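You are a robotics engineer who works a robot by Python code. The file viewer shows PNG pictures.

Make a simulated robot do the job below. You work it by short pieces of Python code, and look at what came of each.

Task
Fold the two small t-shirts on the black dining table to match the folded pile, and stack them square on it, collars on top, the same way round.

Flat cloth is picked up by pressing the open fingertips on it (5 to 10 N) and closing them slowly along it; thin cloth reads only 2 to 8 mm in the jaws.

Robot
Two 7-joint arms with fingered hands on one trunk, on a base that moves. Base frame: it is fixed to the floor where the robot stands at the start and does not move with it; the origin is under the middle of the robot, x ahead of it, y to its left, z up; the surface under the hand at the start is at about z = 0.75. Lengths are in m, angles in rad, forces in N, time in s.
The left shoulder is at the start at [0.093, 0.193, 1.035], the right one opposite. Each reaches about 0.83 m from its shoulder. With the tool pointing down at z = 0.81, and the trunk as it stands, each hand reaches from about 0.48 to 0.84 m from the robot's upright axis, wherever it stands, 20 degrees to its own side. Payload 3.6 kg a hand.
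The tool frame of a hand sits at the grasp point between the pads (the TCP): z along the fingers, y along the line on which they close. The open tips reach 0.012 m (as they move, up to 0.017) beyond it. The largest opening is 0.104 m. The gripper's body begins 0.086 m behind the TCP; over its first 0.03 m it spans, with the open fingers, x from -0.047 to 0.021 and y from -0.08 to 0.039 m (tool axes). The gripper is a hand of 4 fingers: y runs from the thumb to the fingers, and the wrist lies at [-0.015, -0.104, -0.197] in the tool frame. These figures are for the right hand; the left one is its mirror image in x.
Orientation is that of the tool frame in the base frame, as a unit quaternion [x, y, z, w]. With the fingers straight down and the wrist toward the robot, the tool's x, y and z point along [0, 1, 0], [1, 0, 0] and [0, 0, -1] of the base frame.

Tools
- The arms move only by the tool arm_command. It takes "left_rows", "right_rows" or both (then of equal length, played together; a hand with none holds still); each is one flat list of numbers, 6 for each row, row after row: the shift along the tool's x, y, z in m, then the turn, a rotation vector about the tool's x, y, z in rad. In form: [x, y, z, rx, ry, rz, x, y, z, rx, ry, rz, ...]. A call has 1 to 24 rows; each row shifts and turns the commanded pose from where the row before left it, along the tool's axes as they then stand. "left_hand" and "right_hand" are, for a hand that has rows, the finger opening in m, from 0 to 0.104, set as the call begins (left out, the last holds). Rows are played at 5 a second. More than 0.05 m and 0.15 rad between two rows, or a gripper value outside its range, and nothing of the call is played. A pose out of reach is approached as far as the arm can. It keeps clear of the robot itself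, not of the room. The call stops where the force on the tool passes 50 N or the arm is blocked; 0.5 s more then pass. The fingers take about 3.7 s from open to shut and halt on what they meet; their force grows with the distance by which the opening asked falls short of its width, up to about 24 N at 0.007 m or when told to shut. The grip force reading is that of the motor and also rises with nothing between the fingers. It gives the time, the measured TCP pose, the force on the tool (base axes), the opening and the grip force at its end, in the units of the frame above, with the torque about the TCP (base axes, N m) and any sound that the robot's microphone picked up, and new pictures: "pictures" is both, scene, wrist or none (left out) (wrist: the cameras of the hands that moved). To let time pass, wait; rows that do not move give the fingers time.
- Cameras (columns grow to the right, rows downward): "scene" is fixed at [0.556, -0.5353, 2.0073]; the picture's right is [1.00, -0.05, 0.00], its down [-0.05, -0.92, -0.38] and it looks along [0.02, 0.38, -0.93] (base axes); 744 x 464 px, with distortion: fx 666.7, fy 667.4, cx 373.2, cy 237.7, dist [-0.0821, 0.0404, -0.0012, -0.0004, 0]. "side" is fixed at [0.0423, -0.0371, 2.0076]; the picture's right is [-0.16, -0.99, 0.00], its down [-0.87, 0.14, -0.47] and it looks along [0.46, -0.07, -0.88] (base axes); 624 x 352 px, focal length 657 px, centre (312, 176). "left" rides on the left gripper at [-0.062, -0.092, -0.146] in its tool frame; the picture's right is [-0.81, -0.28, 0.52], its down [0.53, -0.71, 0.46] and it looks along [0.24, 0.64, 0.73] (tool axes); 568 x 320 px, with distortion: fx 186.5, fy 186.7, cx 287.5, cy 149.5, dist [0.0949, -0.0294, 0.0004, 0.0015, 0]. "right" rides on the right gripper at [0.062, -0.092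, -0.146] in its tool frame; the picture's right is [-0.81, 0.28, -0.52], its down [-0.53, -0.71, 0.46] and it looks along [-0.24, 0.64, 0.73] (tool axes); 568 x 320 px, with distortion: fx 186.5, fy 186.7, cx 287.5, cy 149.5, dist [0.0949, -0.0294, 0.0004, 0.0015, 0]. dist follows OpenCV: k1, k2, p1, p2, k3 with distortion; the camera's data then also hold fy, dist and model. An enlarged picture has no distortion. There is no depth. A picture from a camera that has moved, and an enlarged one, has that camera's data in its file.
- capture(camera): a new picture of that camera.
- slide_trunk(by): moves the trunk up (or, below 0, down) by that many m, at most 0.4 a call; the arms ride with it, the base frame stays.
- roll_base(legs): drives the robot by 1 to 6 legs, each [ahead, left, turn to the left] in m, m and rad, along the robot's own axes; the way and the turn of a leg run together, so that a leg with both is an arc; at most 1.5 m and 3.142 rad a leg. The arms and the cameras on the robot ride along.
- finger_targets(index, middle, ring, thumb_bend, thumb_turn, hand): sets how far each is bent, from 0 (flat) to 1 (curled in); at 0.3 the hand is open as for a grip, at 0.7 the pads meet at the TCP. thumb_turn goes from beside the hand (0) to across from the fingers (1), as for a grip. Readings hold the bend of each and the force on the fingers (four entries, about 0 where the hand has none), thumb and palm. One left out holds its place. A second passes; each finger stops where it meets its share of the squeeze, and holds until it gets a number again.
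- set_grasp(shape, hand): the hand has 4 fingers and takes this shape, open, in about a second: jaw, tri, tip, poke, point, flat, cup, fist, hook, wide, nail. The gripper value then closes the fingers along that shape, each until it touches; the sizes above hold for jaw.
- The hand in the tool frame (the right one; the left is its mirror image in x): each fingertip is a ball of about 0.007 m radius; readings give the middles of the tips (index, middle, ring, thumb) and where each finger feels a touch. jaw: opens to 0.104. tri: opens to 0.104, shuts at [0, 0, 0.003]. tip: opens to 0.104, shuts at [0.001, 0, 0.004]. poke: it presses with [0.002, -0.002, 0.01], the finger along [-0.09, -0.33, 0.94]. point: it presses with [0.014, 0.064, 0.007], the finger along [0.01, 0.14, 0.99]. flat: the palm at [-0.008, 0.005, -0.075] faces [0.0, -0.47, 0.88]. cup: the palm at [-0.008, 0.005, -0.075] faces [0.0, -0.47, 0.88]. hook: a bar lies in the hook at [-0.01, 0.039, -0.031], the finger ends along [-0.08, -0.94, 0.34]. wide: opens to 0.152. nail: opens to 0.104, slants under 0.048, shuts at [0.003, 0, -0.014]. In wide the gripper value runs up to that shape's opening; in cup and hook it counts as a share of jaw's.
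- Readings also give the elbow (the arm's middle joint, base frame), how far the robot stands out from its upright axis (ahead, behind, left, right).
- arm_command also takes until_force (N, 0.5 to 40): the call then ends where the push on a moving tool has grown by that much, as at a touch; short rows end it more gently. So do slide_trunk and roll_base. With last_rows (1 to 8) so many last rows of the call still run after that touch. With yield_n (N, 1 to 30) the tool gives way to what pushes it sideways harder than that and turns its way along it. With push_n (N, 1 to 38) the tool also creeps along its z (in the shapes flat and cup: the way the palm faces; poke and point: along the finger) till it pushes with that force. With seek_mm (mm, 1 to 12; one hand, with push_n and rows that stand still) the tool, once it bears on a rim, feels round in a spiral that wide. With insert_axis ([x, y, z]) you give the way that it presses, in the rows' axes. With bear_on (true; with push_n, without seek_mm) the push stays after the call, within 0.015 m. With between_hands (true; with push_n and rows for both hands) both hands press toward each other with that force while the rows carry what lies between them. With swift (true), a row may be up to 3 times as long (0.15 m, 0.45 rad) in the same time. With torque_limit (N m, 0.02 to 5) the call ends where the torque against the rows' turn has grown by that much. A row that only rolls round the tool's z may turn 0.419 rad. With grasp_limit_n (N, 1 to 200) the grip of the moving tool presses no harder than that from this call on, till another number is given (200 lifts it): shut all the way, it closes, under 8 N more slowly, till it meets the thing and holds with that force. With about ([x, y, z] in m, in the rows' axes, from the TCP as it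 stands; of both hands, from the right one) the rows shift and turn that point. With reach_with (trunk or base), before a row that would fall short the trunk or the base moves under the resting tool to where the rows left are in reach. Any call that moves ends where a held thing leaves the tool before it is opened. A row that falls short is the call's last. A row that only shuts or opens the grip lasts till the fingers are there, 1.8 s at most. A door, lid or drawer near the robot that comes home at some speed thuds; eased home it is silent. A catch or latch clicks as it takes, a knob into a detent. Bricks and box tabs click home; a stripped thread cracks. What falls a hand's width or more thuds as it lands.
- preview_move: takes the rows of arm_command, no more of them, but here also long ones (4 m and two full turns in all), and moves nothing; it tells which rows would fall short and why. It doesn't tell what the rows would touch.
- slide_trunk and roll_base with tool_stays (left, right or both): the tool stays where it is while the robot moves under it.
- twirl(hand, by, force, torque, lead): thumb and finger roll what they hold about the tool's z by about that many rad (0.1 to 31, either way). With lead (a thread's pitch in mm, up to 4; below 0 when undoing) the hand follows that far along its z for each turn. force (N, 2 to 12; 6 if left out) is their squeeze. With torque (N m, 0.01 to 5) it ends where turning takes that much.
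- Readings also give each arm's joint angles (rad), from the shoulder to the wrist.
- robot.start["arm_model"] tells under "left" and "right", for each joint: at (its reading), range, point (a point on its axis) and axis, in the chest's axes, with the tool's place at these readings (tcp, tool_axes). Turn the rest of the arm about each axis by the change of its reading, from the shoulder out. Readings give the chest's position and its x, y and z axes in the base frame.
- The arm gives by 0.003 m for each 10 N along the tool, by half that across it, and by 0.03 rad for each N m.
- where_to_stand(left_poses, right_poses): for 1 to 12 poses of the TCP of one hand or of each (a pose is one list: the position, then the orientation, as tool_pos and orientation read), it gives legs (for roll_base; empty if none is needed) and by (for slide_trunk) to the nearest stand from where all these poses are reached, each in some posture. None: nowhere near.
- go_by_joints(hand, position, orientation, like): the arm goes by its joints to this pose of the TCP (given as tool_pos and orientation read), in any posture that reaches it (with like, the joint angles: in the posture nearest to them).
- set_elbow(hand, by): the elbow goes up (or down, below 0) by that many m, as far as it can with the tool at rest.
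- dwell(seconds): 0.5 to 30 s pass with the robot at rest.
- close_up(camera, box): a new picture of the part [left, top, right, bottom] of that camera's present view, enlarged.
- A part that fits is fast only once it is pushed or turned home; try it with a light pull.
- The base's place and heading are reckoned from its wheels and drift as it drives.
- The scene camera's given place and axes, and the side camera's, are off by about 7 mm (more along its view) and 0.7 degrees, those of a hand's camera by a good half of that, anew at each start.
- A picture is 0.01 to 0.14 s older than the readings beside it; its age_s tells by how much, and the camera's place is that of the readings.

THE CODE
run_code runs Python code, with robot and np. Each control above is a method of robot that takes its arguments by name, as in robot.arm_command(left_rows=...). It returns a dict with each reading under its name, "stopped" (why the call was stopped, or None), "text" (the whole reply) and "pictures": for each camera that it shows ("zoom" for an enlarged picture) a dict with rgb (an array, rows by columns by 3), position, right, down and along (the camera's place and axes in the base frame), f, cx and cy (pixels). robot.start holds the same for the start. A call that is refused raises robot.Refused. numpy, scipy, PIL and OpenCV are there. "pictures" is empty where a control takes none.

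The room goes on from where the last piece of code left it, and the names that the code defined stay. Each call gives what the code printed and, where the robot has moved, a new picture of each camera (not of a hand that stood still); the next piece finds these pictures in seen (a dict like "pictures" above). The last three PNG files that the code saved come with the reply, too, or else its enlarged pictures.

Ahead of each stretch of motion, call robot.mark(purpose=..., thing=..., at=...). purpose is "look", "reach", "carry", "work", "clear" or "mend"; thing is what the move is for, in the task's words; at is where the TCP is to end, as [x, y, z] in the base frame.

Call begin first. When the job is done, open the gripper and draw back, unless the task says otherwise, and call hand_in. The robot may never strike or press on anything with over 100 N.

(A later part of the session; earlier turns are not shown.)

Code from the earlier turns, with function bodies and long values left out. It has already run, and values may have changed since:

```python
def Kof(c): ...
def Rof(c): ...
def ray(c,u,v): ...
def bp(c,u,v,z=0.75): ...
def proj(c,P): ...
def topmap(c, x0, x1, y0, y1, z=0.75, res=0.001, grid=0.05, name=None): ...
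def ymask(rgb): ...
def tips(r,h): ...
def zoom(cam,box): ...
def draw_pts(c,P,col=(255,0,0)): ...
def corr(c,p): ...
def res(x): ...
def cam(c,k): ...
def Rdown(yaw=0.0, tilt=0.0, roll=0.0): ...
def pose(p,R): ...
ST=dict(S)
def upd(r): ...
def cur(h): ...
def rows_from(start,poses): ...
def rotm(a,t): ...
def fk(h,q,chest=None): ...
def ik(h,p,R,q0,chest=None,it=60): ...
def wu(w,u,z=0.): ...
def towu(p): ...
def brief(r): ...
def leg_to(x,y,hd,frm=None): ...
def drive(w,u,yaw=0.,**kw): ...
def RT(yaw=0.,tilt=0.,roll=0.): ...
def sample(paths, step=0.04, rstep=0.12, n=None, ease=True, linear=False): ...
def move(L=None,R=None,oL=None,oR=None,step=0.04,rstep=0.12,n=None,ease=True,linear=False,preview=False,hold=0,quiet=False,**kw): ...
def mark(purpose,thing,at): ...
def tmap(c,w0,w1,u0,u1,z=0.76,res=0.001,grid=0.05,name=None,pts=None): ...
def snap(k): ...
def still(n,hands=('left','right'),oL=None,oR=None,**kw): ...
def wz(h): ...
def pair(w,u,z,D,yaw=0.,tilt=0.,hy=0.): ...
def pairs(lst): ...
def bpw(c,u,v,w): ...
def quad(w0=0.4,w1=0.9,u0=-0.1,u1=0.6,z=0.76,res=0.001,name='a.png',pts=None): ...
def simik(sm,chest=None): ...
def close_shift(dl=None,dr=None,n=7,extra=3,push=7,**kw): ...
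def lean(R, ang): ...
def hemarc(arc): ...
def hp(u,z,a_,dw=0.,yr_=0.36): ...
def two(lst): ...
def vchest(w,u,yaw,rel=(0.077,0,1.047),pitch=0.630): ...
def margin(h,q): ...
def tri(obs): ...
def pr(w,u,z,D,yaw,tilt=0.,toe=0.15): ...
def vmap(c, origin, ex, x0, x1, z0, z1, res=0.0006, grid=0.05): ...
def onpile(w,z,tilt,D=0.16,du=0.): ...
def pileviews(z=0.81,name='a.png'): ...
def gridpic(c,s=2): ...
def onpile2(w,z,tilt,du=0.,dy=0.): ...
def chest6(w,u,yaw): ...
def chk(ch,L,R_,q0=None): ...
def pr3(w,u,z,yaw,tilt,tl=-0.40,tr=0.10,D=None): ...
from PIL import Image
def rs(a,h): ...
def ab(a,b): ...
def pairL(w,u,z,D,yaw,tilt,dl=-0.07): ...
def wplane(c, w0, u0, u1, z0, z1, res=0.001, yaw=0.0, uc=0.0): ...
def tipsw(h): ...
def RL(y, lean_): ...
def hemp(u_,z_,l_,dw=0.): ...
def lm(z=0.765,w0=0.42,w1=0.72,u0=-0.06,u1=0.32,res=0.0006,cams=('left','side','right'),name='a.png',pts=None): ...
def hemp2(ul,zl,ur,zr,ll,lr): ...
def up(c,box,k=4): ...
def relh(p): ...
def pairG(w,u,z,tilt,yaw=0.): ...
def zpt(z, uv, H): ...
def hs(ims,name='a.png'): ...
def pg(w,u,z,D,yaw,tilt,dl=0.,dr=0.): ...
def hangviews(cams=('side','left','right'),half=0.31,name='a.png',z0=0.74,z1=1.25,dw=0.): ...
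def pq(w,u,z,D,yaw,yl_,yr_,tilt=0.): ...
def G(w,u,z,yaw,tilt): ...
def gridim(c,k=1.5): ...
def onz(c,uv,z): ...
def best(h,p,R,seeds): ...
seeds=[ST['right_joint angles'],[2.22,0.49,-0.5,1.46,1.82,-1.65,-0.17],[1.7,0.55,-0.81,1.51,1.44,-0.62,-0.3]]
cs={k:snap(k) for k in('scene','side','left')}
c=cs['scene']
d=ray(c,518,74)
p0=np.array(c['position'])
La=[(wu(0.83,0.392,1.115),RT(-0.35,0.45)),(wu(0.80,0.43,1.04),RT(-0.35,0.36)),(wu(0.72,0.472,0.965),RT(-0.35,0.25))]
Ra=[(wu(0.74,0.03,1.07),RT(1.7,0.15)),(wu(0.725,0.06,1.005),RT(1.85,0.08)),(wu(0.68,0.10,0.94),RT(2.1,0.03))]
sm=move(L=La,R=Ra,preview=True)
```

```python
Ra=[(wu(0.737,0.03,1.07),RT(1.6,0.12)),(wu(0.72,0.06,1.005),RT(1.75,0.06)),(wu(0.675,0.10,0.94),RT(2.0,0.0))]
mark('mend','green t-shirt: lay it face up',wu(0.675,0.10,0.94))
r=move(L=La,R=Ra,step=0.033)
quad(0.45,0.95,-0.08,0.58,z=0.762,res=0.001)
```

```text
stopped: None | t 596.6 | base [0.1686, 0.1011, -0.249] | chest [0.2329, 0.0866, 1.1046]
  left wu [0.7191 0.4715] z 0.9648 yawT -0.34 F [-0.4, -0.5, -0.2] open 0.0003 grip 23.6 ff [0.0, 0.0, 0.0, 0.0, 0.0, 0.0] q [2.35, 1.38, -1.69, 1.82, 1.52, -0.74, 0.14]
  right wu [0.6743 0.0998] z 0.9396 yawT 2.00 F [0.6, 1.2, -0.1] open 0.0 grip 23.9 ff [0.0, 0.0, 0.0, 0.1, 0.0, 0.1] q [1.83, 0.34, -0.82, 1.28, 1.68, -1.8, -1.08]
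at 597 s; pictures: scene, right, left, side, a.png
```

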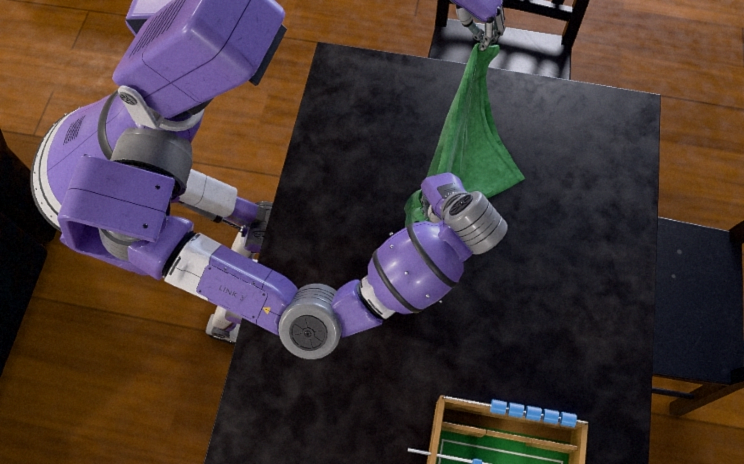

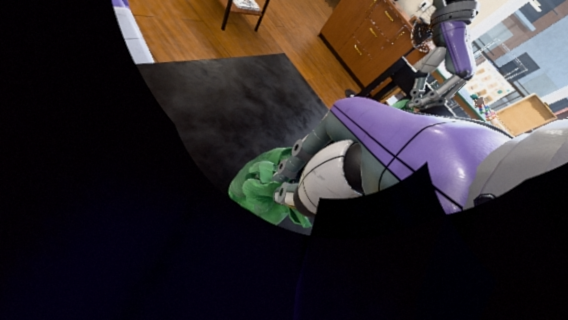

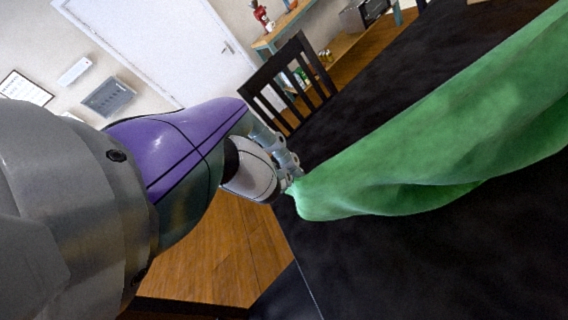

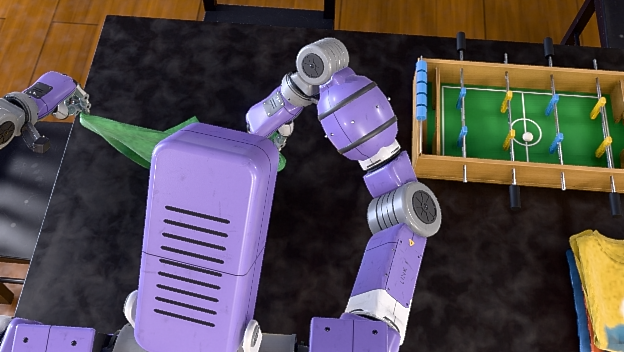

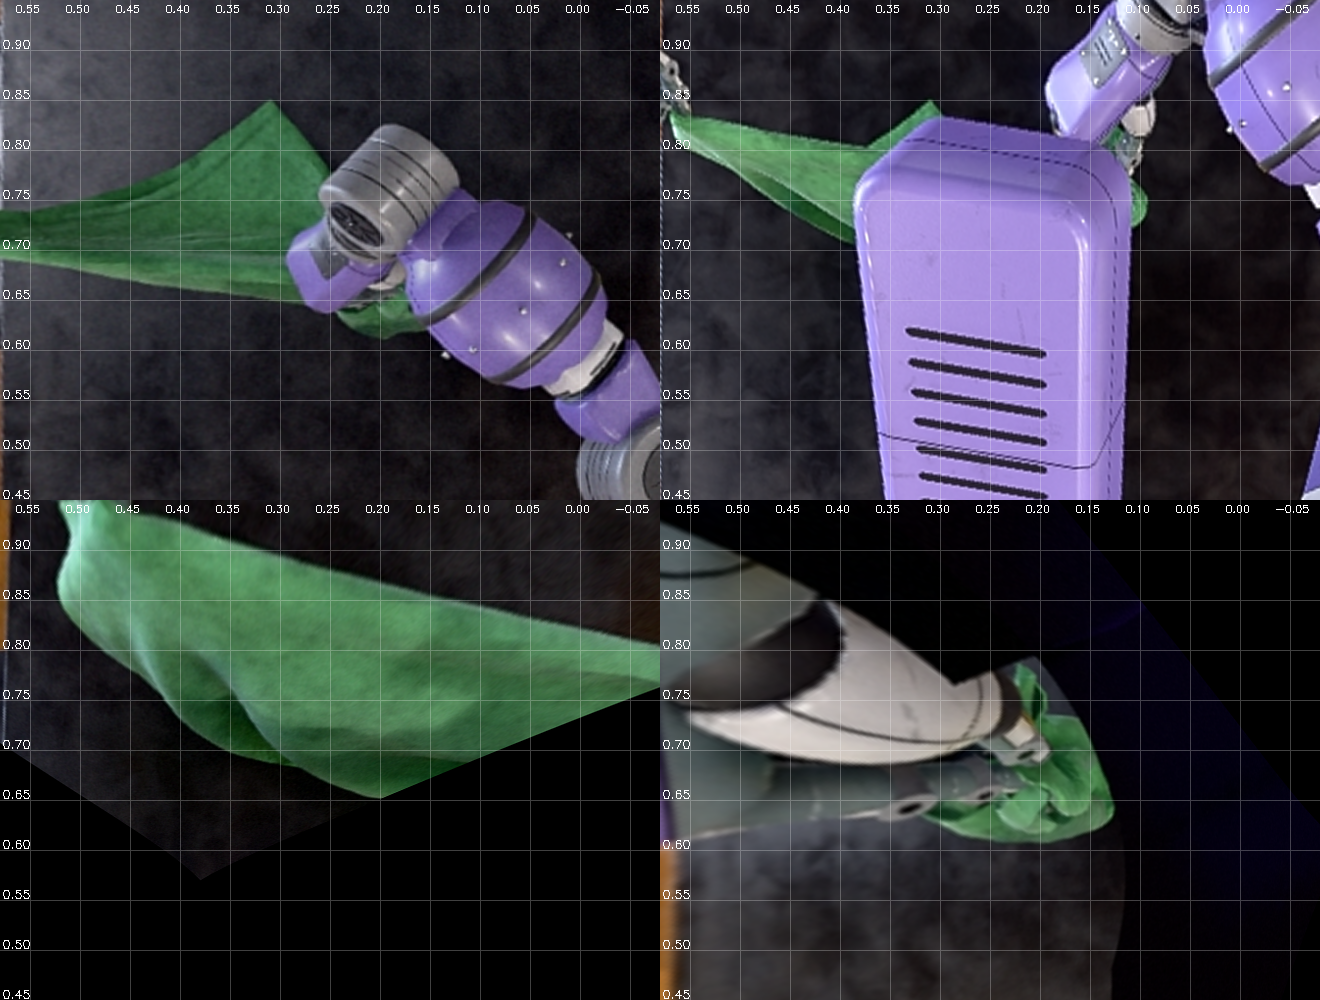

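```python
mark('mend','green t-shirt: lay it face up',wu(0.47,0.10,0.80))
r=drive(0.02,0.14,0.)
pl,pr_=cur('left')[0],cur('right')[0]
La=[(wu(0.52,0.475,0.885),RT(-0.35,0.12)),(wu(0.465,0.47,0.83),RT(-0.35,0.03))]
Ra=[(wu(0.50,0.10,0.87),RT(2.2,0.0)),(wu(0.46,0.10,0.815),RT(2.45,0.0))]
sm=move(L=La,R=Ra,preview=True)
print([float(round(np.linalg.norm(a[0]-b[0]),3)) for a,b in zip(sm['left'],sm['right'])])
quad(0.40,0.90,-0.08,0.58,z=0.762,res=0.001)
```

```text
stopped: None | t 598.9 | base [0.0537, 0.1319, -0.237] | chest [0.12, 0.1158, 1.1046]
  left wu [0.6015 0.4748] z 0.9655 yawT -0.34 F [-0.2, -1.1, -0.4] open 0.0003 grip 24.1 ff [0.0, 0.1, 0.0, 0.0, 0.0, 0.1] q [2.35, 1.38, -1.68, 1.81, 1.53, -0.75, 0.13]
  right wu [0.5583 0.1029] z 0.9403 yawT 2.01 F [0.2, 1.2, 0.1] open 0.0 grip 24.2 ff [0.1, 0.0, 0.0, 0.1, 0.0, 0.0] q [1.83, 0.34, -0.82, 1.28, 1.68, -1.8, -1.08]
N 6 ['every row is in reach']
[0.376, 0.377, 0.376, 0.375, 0.372, 0.37]
at 600 s; pictures: scene, right, left, side, a.png
```

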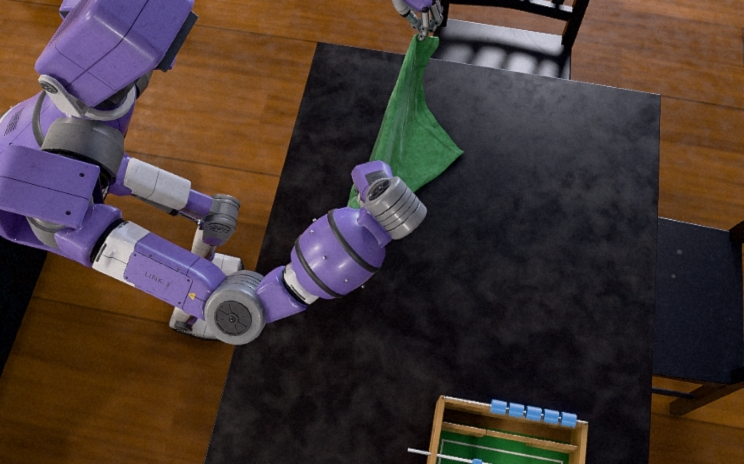

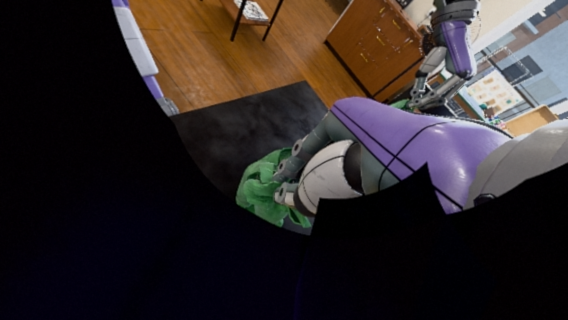

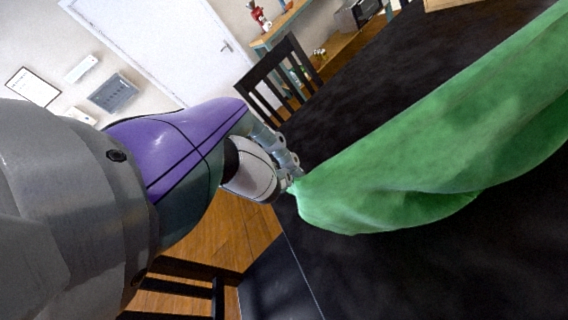

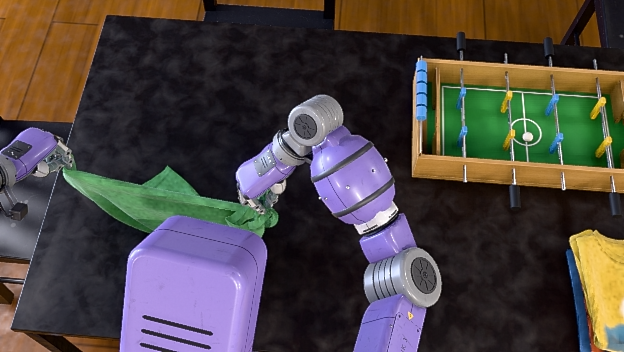

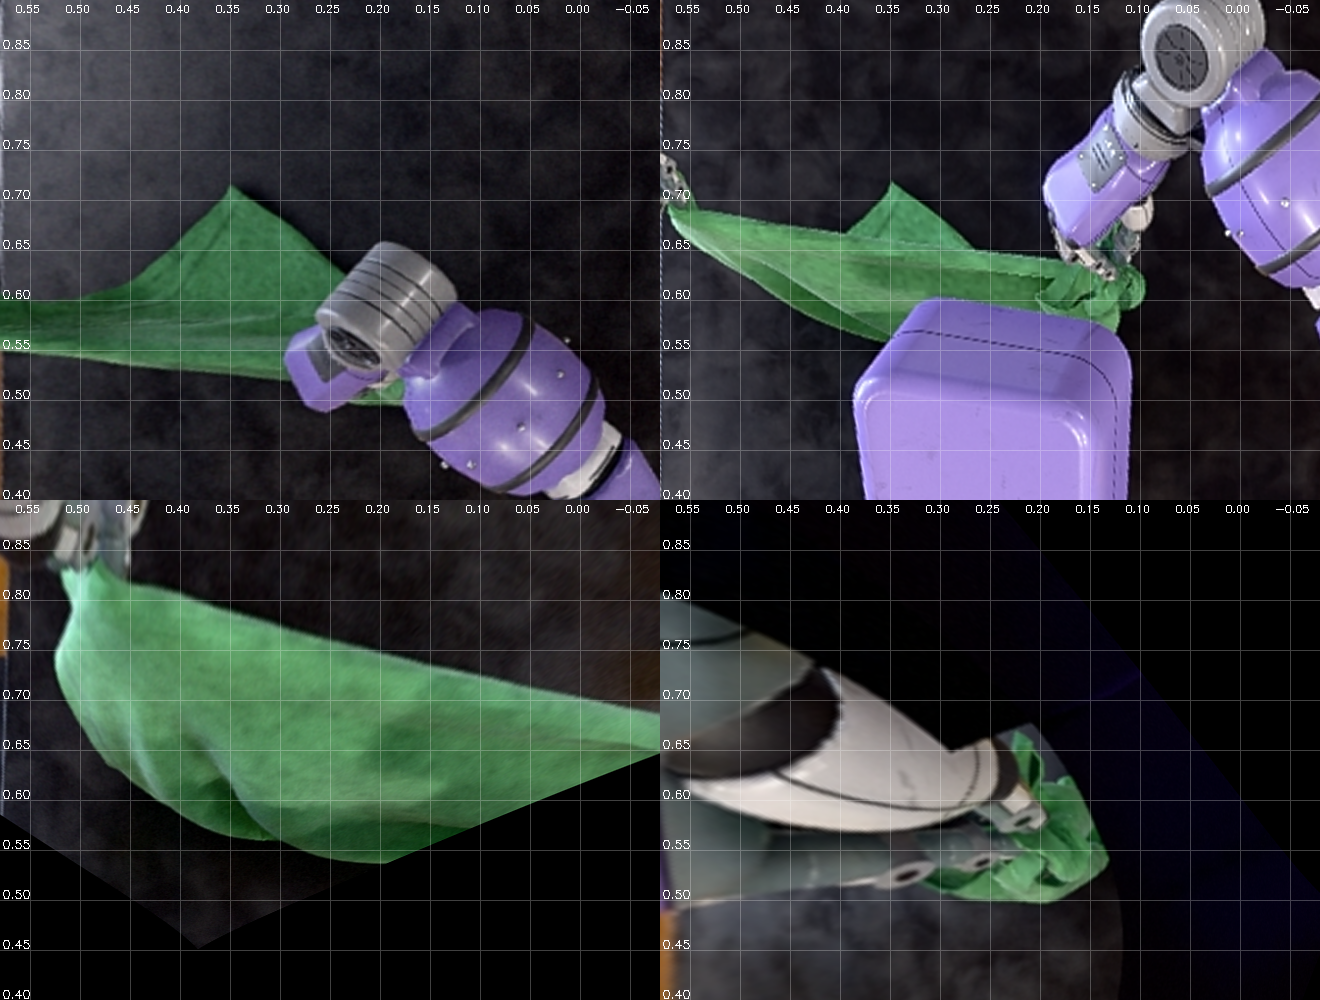

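```python
La=[(wu(0.545,0.465,0.905),RT(-0.35,0.15)),(wu(0.50,0.45,0.86),RT(-0.4,0.05))]
Ra=[(wu(0.51,0.10,0.87),RT(1.6,0.0)),(wu(0.475,0.095,0.805),RT(1.25,0.0))]
mark('mend','green t-shirt: set the collar down',wu(0.475,0.095,0.805))
r=move(L=La,R=Ra,step=0.033)
r=move(R=[(wu(0.473,0.085,0.81),RT(1.2,0.0))],oR=0.036,n=4,ease=False,quiet=True)
mark('mend','green t-shirt: far hem corner',wu(0.68,0.35,0.765))
r=move(R=[(wu(0.475,0.08,0.86),RT(1.15,0.03)),(wu(0.56,0.14,0.93),RT(1.05,0.1))])
r=drive(0.06,0.235,0.,tool_stays='left')
quad(0.36,0.86,-0.08,0.58,z=0.762,res=0.001)
```

```text
stopped: None | t 602.3 | base [0.0533, 0.132, -0.237] | chest [0.1201, 0.1157, 1.1046]
  left wu [0.5001 0.4497] z 0.8601 yawT -0.40 F [-0.1, -0.1, -0.1] open 0.0003 grip 24.4 ff [0.0, 0.0, 0.0, 0.0, 0.1, 0.0] q [2.18, 1.52, -1.75, 2.12, 1.32, -0.77, 0.28]
  right wu [0.4747 0.095 ] z 0.8053 yawT 1.25 F [0.4, 0.5, 0.4] open 0.0 grip 23.9 ff [0.0, 0.1, 0.0, 0.0, 0.1, 0.0] q [1.29, 0.67, -0.82, 2.04, 1.18, -1.31, -0.22]
stopped: None | t 605.8 | base [0.0532, 0.132, -0.237] | chest [0.12, 0.1157, 1.1046]
  left wu [0.5002 0.4496] z 0.8601 yawT -0.40 F [-0.1, -0.1, -0.1] open 0.0003 grip 24.1 ff [0.0, 0.1, 0.0, 0.0, 0.0, 0.1] q [2.18, 1.52, -1.75, 2.12, 1.32, -0.77, 0.28]
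  right wu [0.5597 0.1393] z 0.9304 yawT 1.05 F [0.3, 0.6, 0.1] open 0.0367 grip 0.1 ff [0.0, 0.0, 0.0, 0.1, 0.0, 0.0] q [1.6, 0.46, -0.76, 1.83, 1.17, -1.43, -0.01]
stopped: None | t 609.0 | base [0.113, 0.2121, -0.245] | chest [0.1792, 0.1955, 1.1046]
  left wu [0.4986 0.4474] z 0.8597 yawT -0.41 F [-0.2, -0.3, -0.1] open 0.0003 grip 24.1 ff [0.0, 0.0, 0.1, 0.0, 0.2, 0.0] q [2.12, 1.43, -1.71, 2.41, 0.98, -0.91, 0.77]
  right wu [0.5977 0.2287] z 0.9301 yawT 1.05 F [0.2, 0.5, 0.3] open 0.0367 grip 0.0 ff [0.1, 0.1, 0.0, 0.0, 0.0, 0.0] q [1.6, 0.46, -0.76, 1.83, 1.16, -1.42, -0.01]
at 612 s; pictures: scene, right, left, side, a.png
```

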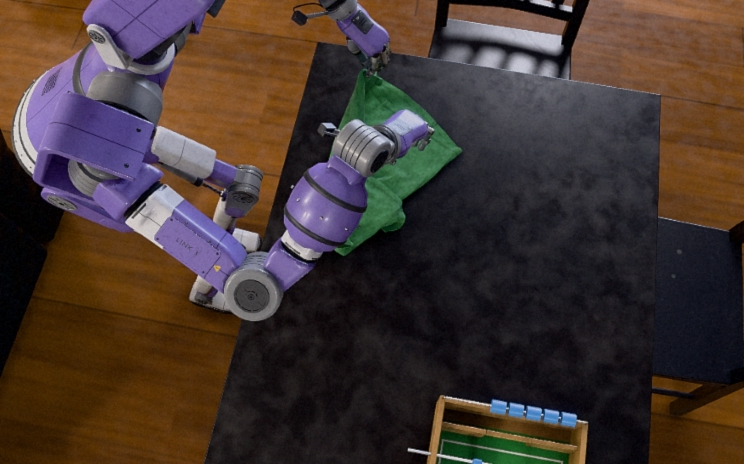

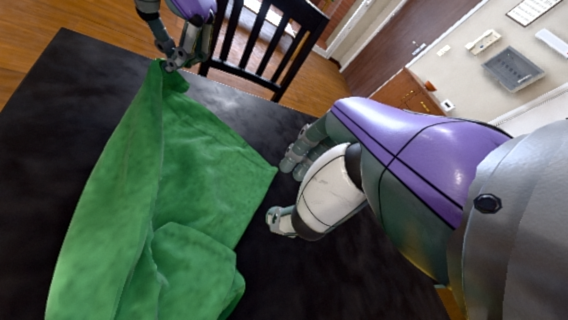

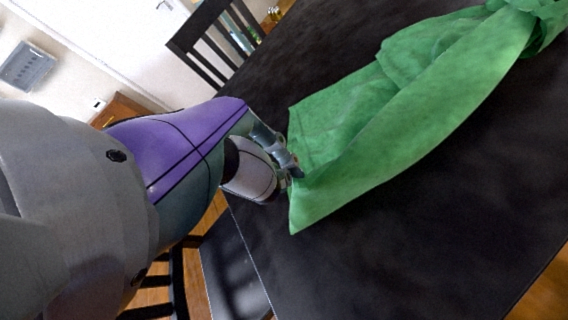

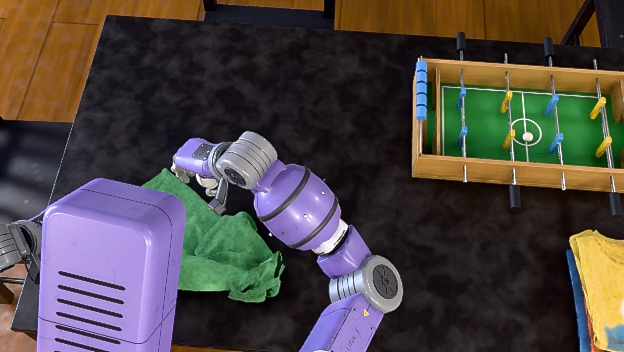

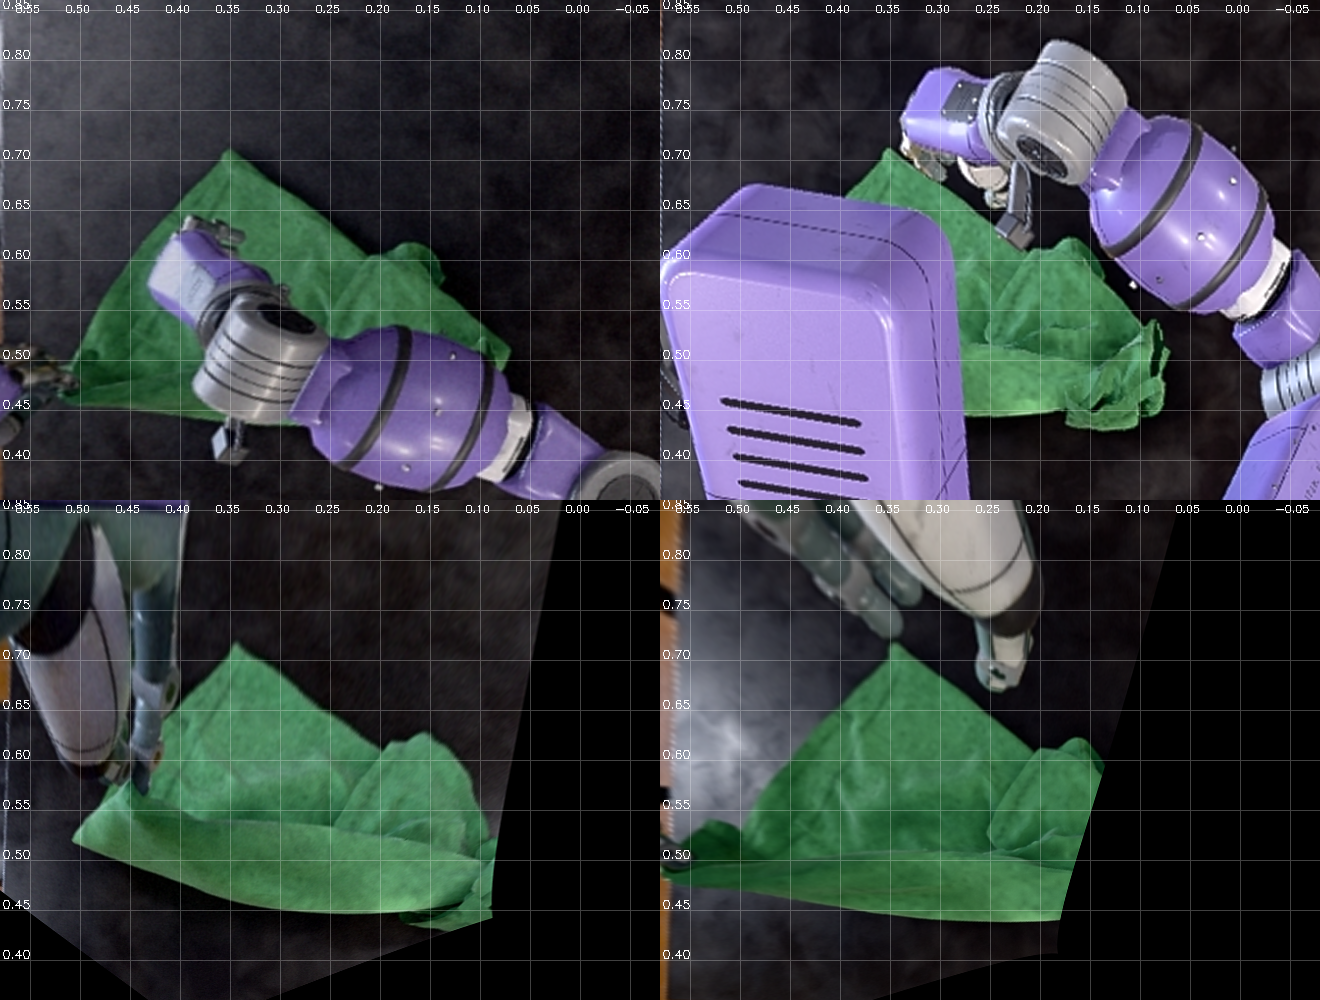

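```python
ch=chest6(0.06,0.235,0)
def plan(wl_,wr_,u0,u1):
    zs=[1.265,1.23,1.19,1.03,0.88,0.79]; us=[u0+0.02,u0,u0+0.025,u0+0.195,u0+0.36,u1]
    L=[(wu(wl_,u,z),RT(y,t)) for u,z,y,t in zip(us,zs,[-1.15,-1.2,-1.2,-1.35,-1.45,-1.45],[.45,.45,.42,.25,.1,0.])]
    R=[(wu(wr_,u,z),RT(y,t)) for u,z,y,t in zip(us,zs,[.85,.85,.9,1.1,1.1,1.05],[.55,.55,.52,.45,.4,.35])]
    return L,R
for wl_,wr_ in[(0.50,0.77),(0.485,0.755)]:
    for u0 in(-0.05,0.0):
        L,R=plan(wl_,wr_,u0,u0+0.46); print(wl_,u0,chk(ch,L,R))
print(chk(ch,[cur('left')],[(wu(0.663,0.326,0.764),RT(0.96,0))]))
```

```text
0.5 -0.05 ['left 0.29 0.28 0.37 0.53 0.45 0.56', 'right X0.027 X0.020 X0.006 X1.108 X1.052 X1.203']
0.5 0.0 ['left 0.41 0.40 0.49 0.47 0.47 0.62', 'right X0.010 0.25 0.55 0.72 0.37 X0.051']
0.485 -0.05 ['left 0.29 0.28 0.37 0.48 0.39 0.50', 'right X0.015 X0.007 X1.024 X1.056 X1.063 X1.194']
0.485 0.0 ['left 0.41 0.40 0.49 0.41 0.41 0.56', 'right 0.36 0.56 0.61 0.77 0.44 X0.051']
['left 0.11', 'right 0.61']
at 612 s; pictures: none, as the robot has not moved
```

```python
sL=[[2.0,0.7,-1.4,1.8,0.9,-1.3,1.0],[1.75,0.48,-0.99,1.23,2.12,-0.67,-1.0]]; sR=[[2.0,0.7,-1.4,1.8,0.9,-1.3,1.0],[1.7,0.55,-0.81,1.51,1.44,-0.62,-0.3]]
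def bestang(h,p,yaws,tilts):
    o=None
    for y in yaws:
        for t in tilts:
            b=best(h,p,RT(y,t),sL[:1] if h=='left' else sR[:1])
            if b and (o is None or b[0]>o[0]): o=(round(float(b[0]),2),y,t)
    return o
for st in[(0.06,0.235,0),(0.09,0.26,0),(0.07,0.22,0.2),(0.10,0.20,0.3)]:
    ch=chest6(*st)
    print(st,'Rs',bestang('right',wu(0.745,0.0,1.24),(0.7,1.0),(0.5,0.8)),'Re',bestang('right',wu(0.745,0.45,0.79),(0.6,0.9,1.2),(0.3,0.6)),
      'Ls',bestang('left',wu(0.475,0.0,1.24),(-1.0,-1.3),(0.2,0.5)),'Le',bestang('left',wu(0.475,0.45,0.79),(-1.0,-1.4),(0.0,0.3)))
```

```text
(0.06, 0.235, 0) Rs (0.85, 0.7, 0.8) Re (0.3, 0.9, 0.6) Ls (0.42, -1.3, 0.5) Le (0.61, -1.4, 0.3)
(0.09, 0.26, 0) Rs (0.89, 0.7, 0.8) Re (0.5, 0.9, 0.6) Ls (0.36, -1.3, 0.5) Le (0.45, -1.4, 0.3)
(0.07, 0.22, 0.2) Rs (0.9, 0.7, 0.8) Re (0.65, 0.9, 0.6) Ls (0.28, -1.3, 0.5) Le (0.72, -1.4, 0.3)
(0.1, 0.2, 0.3) Rs (0.88, 0.7, 0.8) Re (0.79, 0.9, 0.6) Ls (0.26, -1.3, 0.5) Le (0.72, -1.4, 0.3)
at 612 s; pictures: none, as the robot has not moved
```

```python
mark('mend','green t-shirt: far hem corner',wu(0.663,0.326,0.765))
r=move(R=[(wu(0.65,0.305,0.835),RT(0.98,0.03)),(wu(0.663,0.326,0.778),RT(0.96,0.0))],step=0.03)
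print(tipsw('right'))
Image.fromarray(tmap(snap('right'),0.56,0.77,0.20,0.45,z=0.76,res=0.0003,grid=0.02,pts=[t[:2] for t in tipsw('right')])).save('a.png')
```

```text
stopped: None | t 614.3 | base [0.1131, 0.2121, -0.245] | chest [0.1793, 0.1956, 1.1046]
  left wu [0.4986 0.4474] z 0.8597 yawT -0.41 F [0.2, -0.6, 0.2] open 0.0003 grip 23.6 ff [0.0, 0.1, 0.1, 0.0, 0.0, 0.0] q [2.12, 1.43, -1.71, 2.41, 0.98, -0.91, 0.77]
  right wu [0.663  0.3258] z 0.7775 yawT 0.96 F [0.2, 0.3, 0.1] open 0.0367 grip 0.1 ff [0.1, 0.1, 0.1, 0.0, 0.0, 0.0] q [1.55, 0.1, -0.97, 1.23, 0.9, -1.14, -0.12]
[[0.672, 0.349, 0.774], [0.686, 0.34, 0.773], [0.701, 0.331, 0.778], [0.648, 0.305, 0.775]]
at 614 s; pictures: scene, right, side, a.png
```

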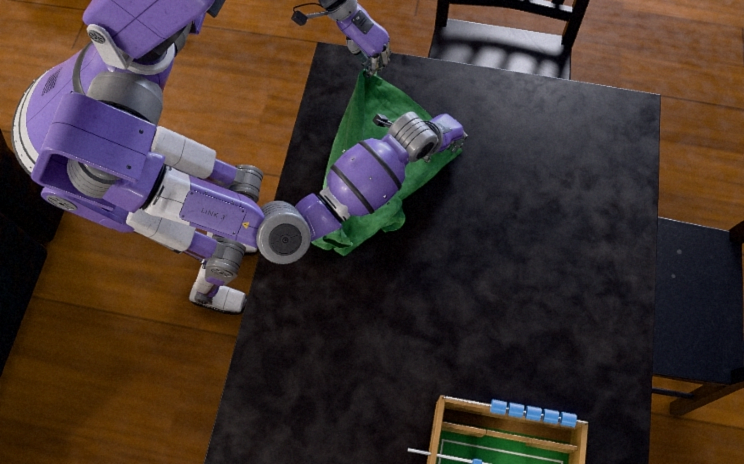

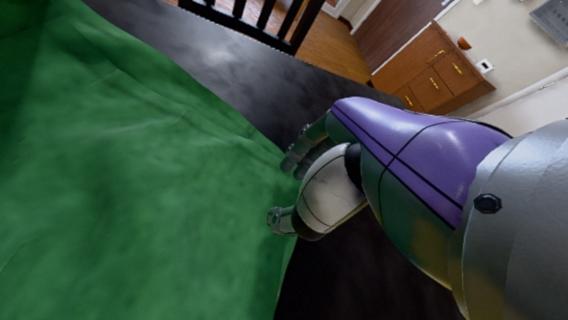

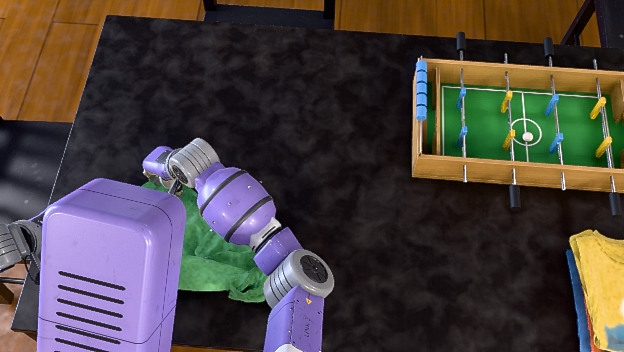

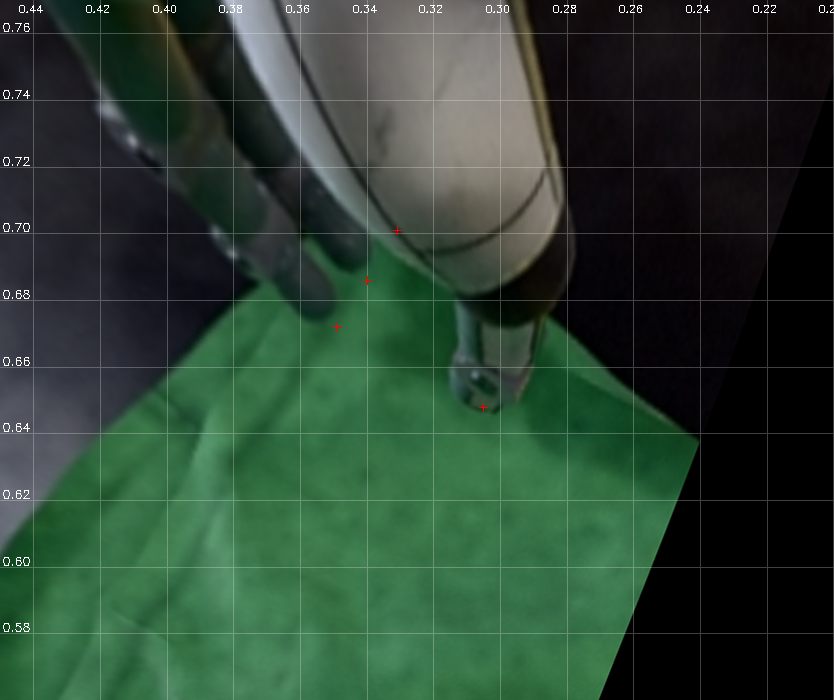

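```python
r=still(6,hands=('right',),push_n=7)
r=still(4,hands=('right',),oR=0.0,push_n=7)
La=[(wu(0.497,0.44,0.885),RT(-0.5,0.05)),(wu(0.49,0.36,1.02),RT(-0.85,0.18)),(wu(0.48,0.20,1.19),RT(-1.15,0.38)),(wu(0.478,0.03,1.27),RT(-1.25,0.48))]
Ra=[(wu(0.668,0.326,0.82),RT(0.96,0.05)),(wu(0.705,0.29,0.995),RT(0.95,0.35)),(wu(0.735,0.18,1.185),RT(0.85,0.65)),(wu(0.742,0.03,1.27),RT(0.8,0.78))]
sm=move(L=La,R=Ra,preview=True)
print([float(round(np.linalg.norm(a[0]-b[0]),3)) for a,b in zip(sm['left'],sm['right'])])
mark('mend','green t-shirt: hang it by both hem corners',wu(0.742,0.03,1.27))
r=move(L=La,R=Ra,step=0.035)
hangviews(cams=('scene','left','right'),half=0.31,z0=0.72,z1=1.32)
```

```text
stopped: None | t 616.1 | base [0.1131, 0.2121, -0.245] | chest [0.179, 0.1956, 1.1046]
  left wu [0.4983 0.4474] z 0.8598 yawT -0.41 F [0.0, -0.7, 0.0] open 0.0003 grip 24.3 ff [0.1, 0.1, 0.0, 0.0, 0.0, 0.0] q [2.12, 1.43, -1.71, 2.41, 0.98, -0.91, 0.77]
  right wu [0.6633 0.326 ] z 0.7639 yawT 0.96 F [0.8, -0.3, 5.6] open 0.0367 grip 0.1 ff [0.0, 0.1, 0.0, 0.0, 0.0, 0.0] q [1.53, 0.1, -0.97, 1.21, 0.89, -1.11, -0.14]
stopped: None | t 618.9 | base [0.1131, 0.2121, -0.245] | chest [0.1787, 0.1956, 1.1046]
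  left wu [0.4981 0.4473] z 0.86 yawT -0.41 F [-0.1, -0.7, 0.2] open 0.0003 grip 23.9 ff [0.1, 0.1, 0.1, 0.0, 0.1, 0.1] q [2.12, 1.43, -1.71, 2.41, 0.98, -0.91, 0.77]
  right wu [0.6626 0.3261] z 0.7642 yawT 0.96 F [-1.1, -0.9, 7.1] open 0.0 grip 23.9 ff [0.0, 0.0, 0.0, 0.0, 0.1, 0.0] q [1.53, 0.1, -0.97, 1.21, 0.89, -1.12, -0.14]
N 19 ["left hand would fall short: row 16, 17, 18, 19 (row 16: the arm would meet the robot's body; short by 0.037 m and 0.035 rad; the last pose is in reach with the trunk moved by -0.05 m; with reach_with the robot looks for a place from which the rows are in reach)"]
[0.221, 0.215, 0.214, 0.216, 0.221, 0.225, 0.228, 0.23, 0.234, 0.238, 0.243, 0.249, 0.255, 0.26, 0.263, 0.264, 0.264, 0.264, 0.264]
stopped: None | t 623.3 | base [0.1131, 0.2122, -0.245] | chest [0.1794, 0.196, 1.1045]
  left wu [0.4788 0.1456] z 1.2233 yawT -1.18 F [0.3, -0.2, 0.3] open 0.0 grip 3.2 ff [0.0, 0.1, 0.1, 0.0, 0.0, 0.0] q [2.67, 0.58, -1.27, 1.87, 1.87, -0.94, 0.35]
  right wu [0.742  0.1212] z 1.2273 yawT 0.83 F [0.0, 0.9, -0.4] open 0.0 grip 23.8 ff [0.0, 0.0, 0.0, 0.0, 0.1, 0.1] q [2.02, 0.42, -0.37, 1.23, 1.32, -1.26, -0.3]
["left hand out of reach, approached as far as the arm can: row 18 (row 18: the arm would meet the robot's body; short by 0.018 m and 0.017 rad)"]
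at 625 s; pictures: scene, right, left, side, a.png
```

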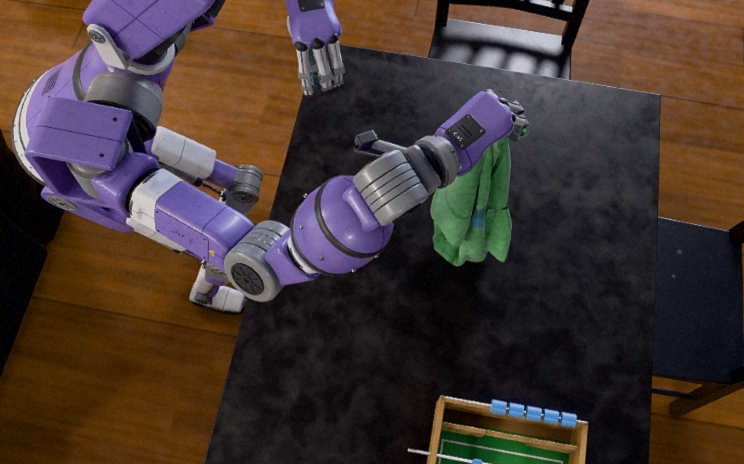

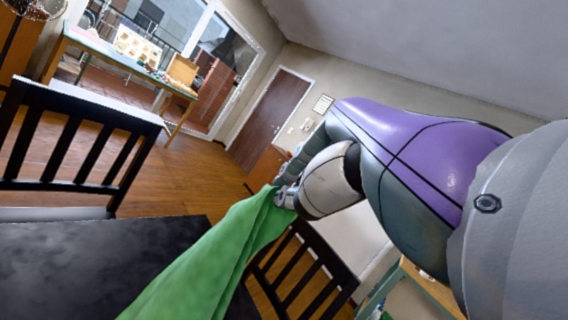

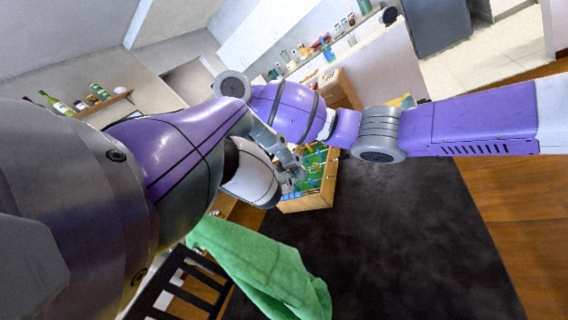

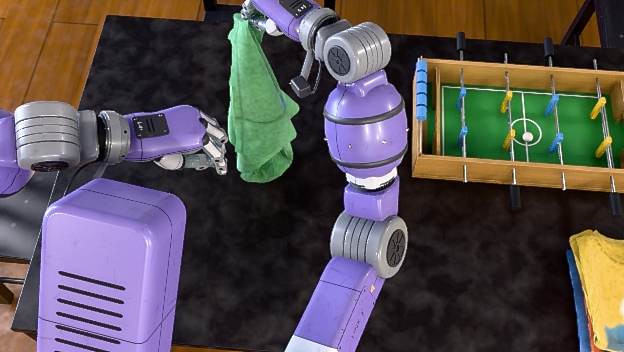

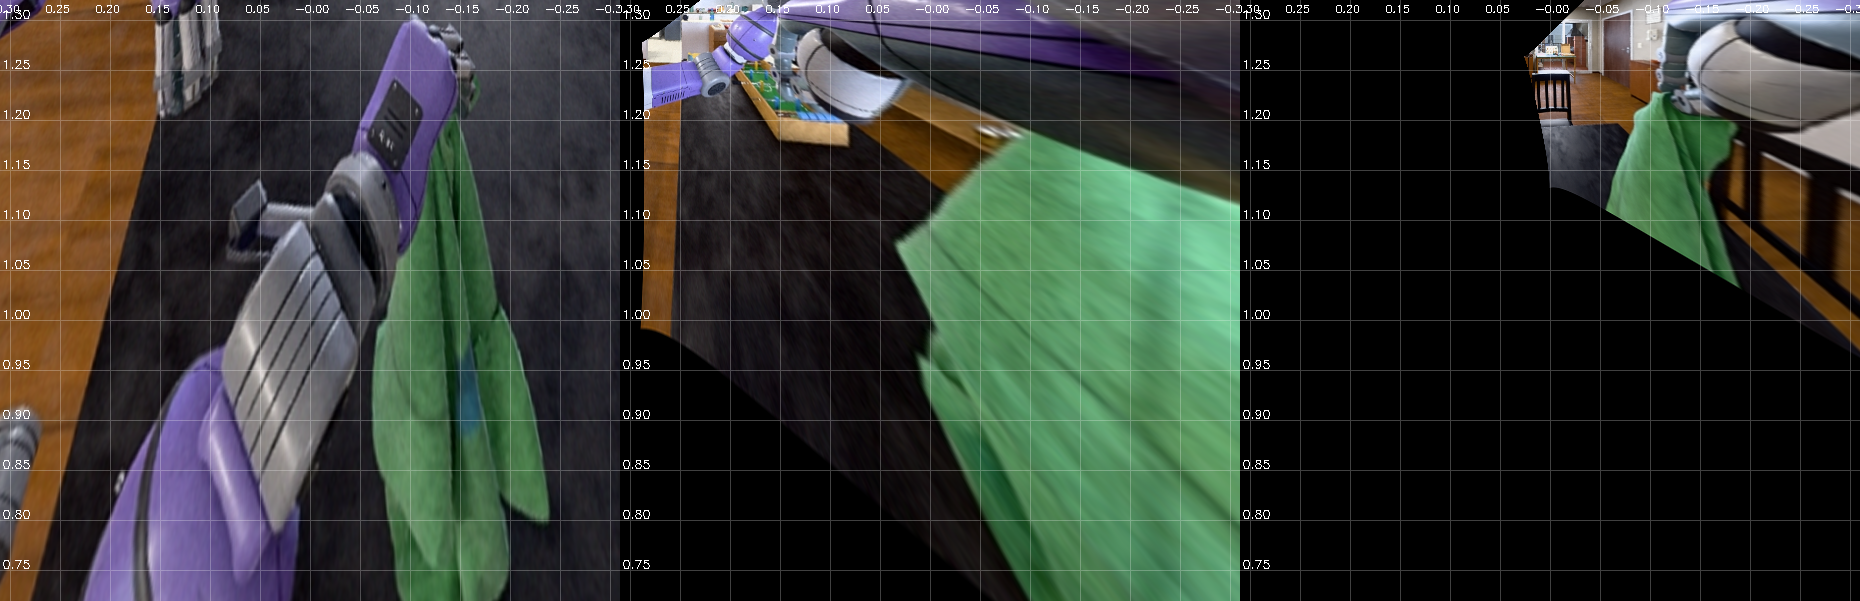

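```python
zsd=cam(zoom('side',[200,0,340,195]),'side'); zsc=cam(zoom('scene',[410,110,540,280]),'scene'); zl=cam(zoom('left',[160,190,380,320]),'left')
Image.fromarray(gridim(zsd,2.5)).save('a.png'); Image.fromarray(gridim(zsc,2)).save('b.png'); Image.fromarray(gridim(zl,2)).save('c.png')
```

```text
at 627 s; pictures: a.png, b.png, c.png
```

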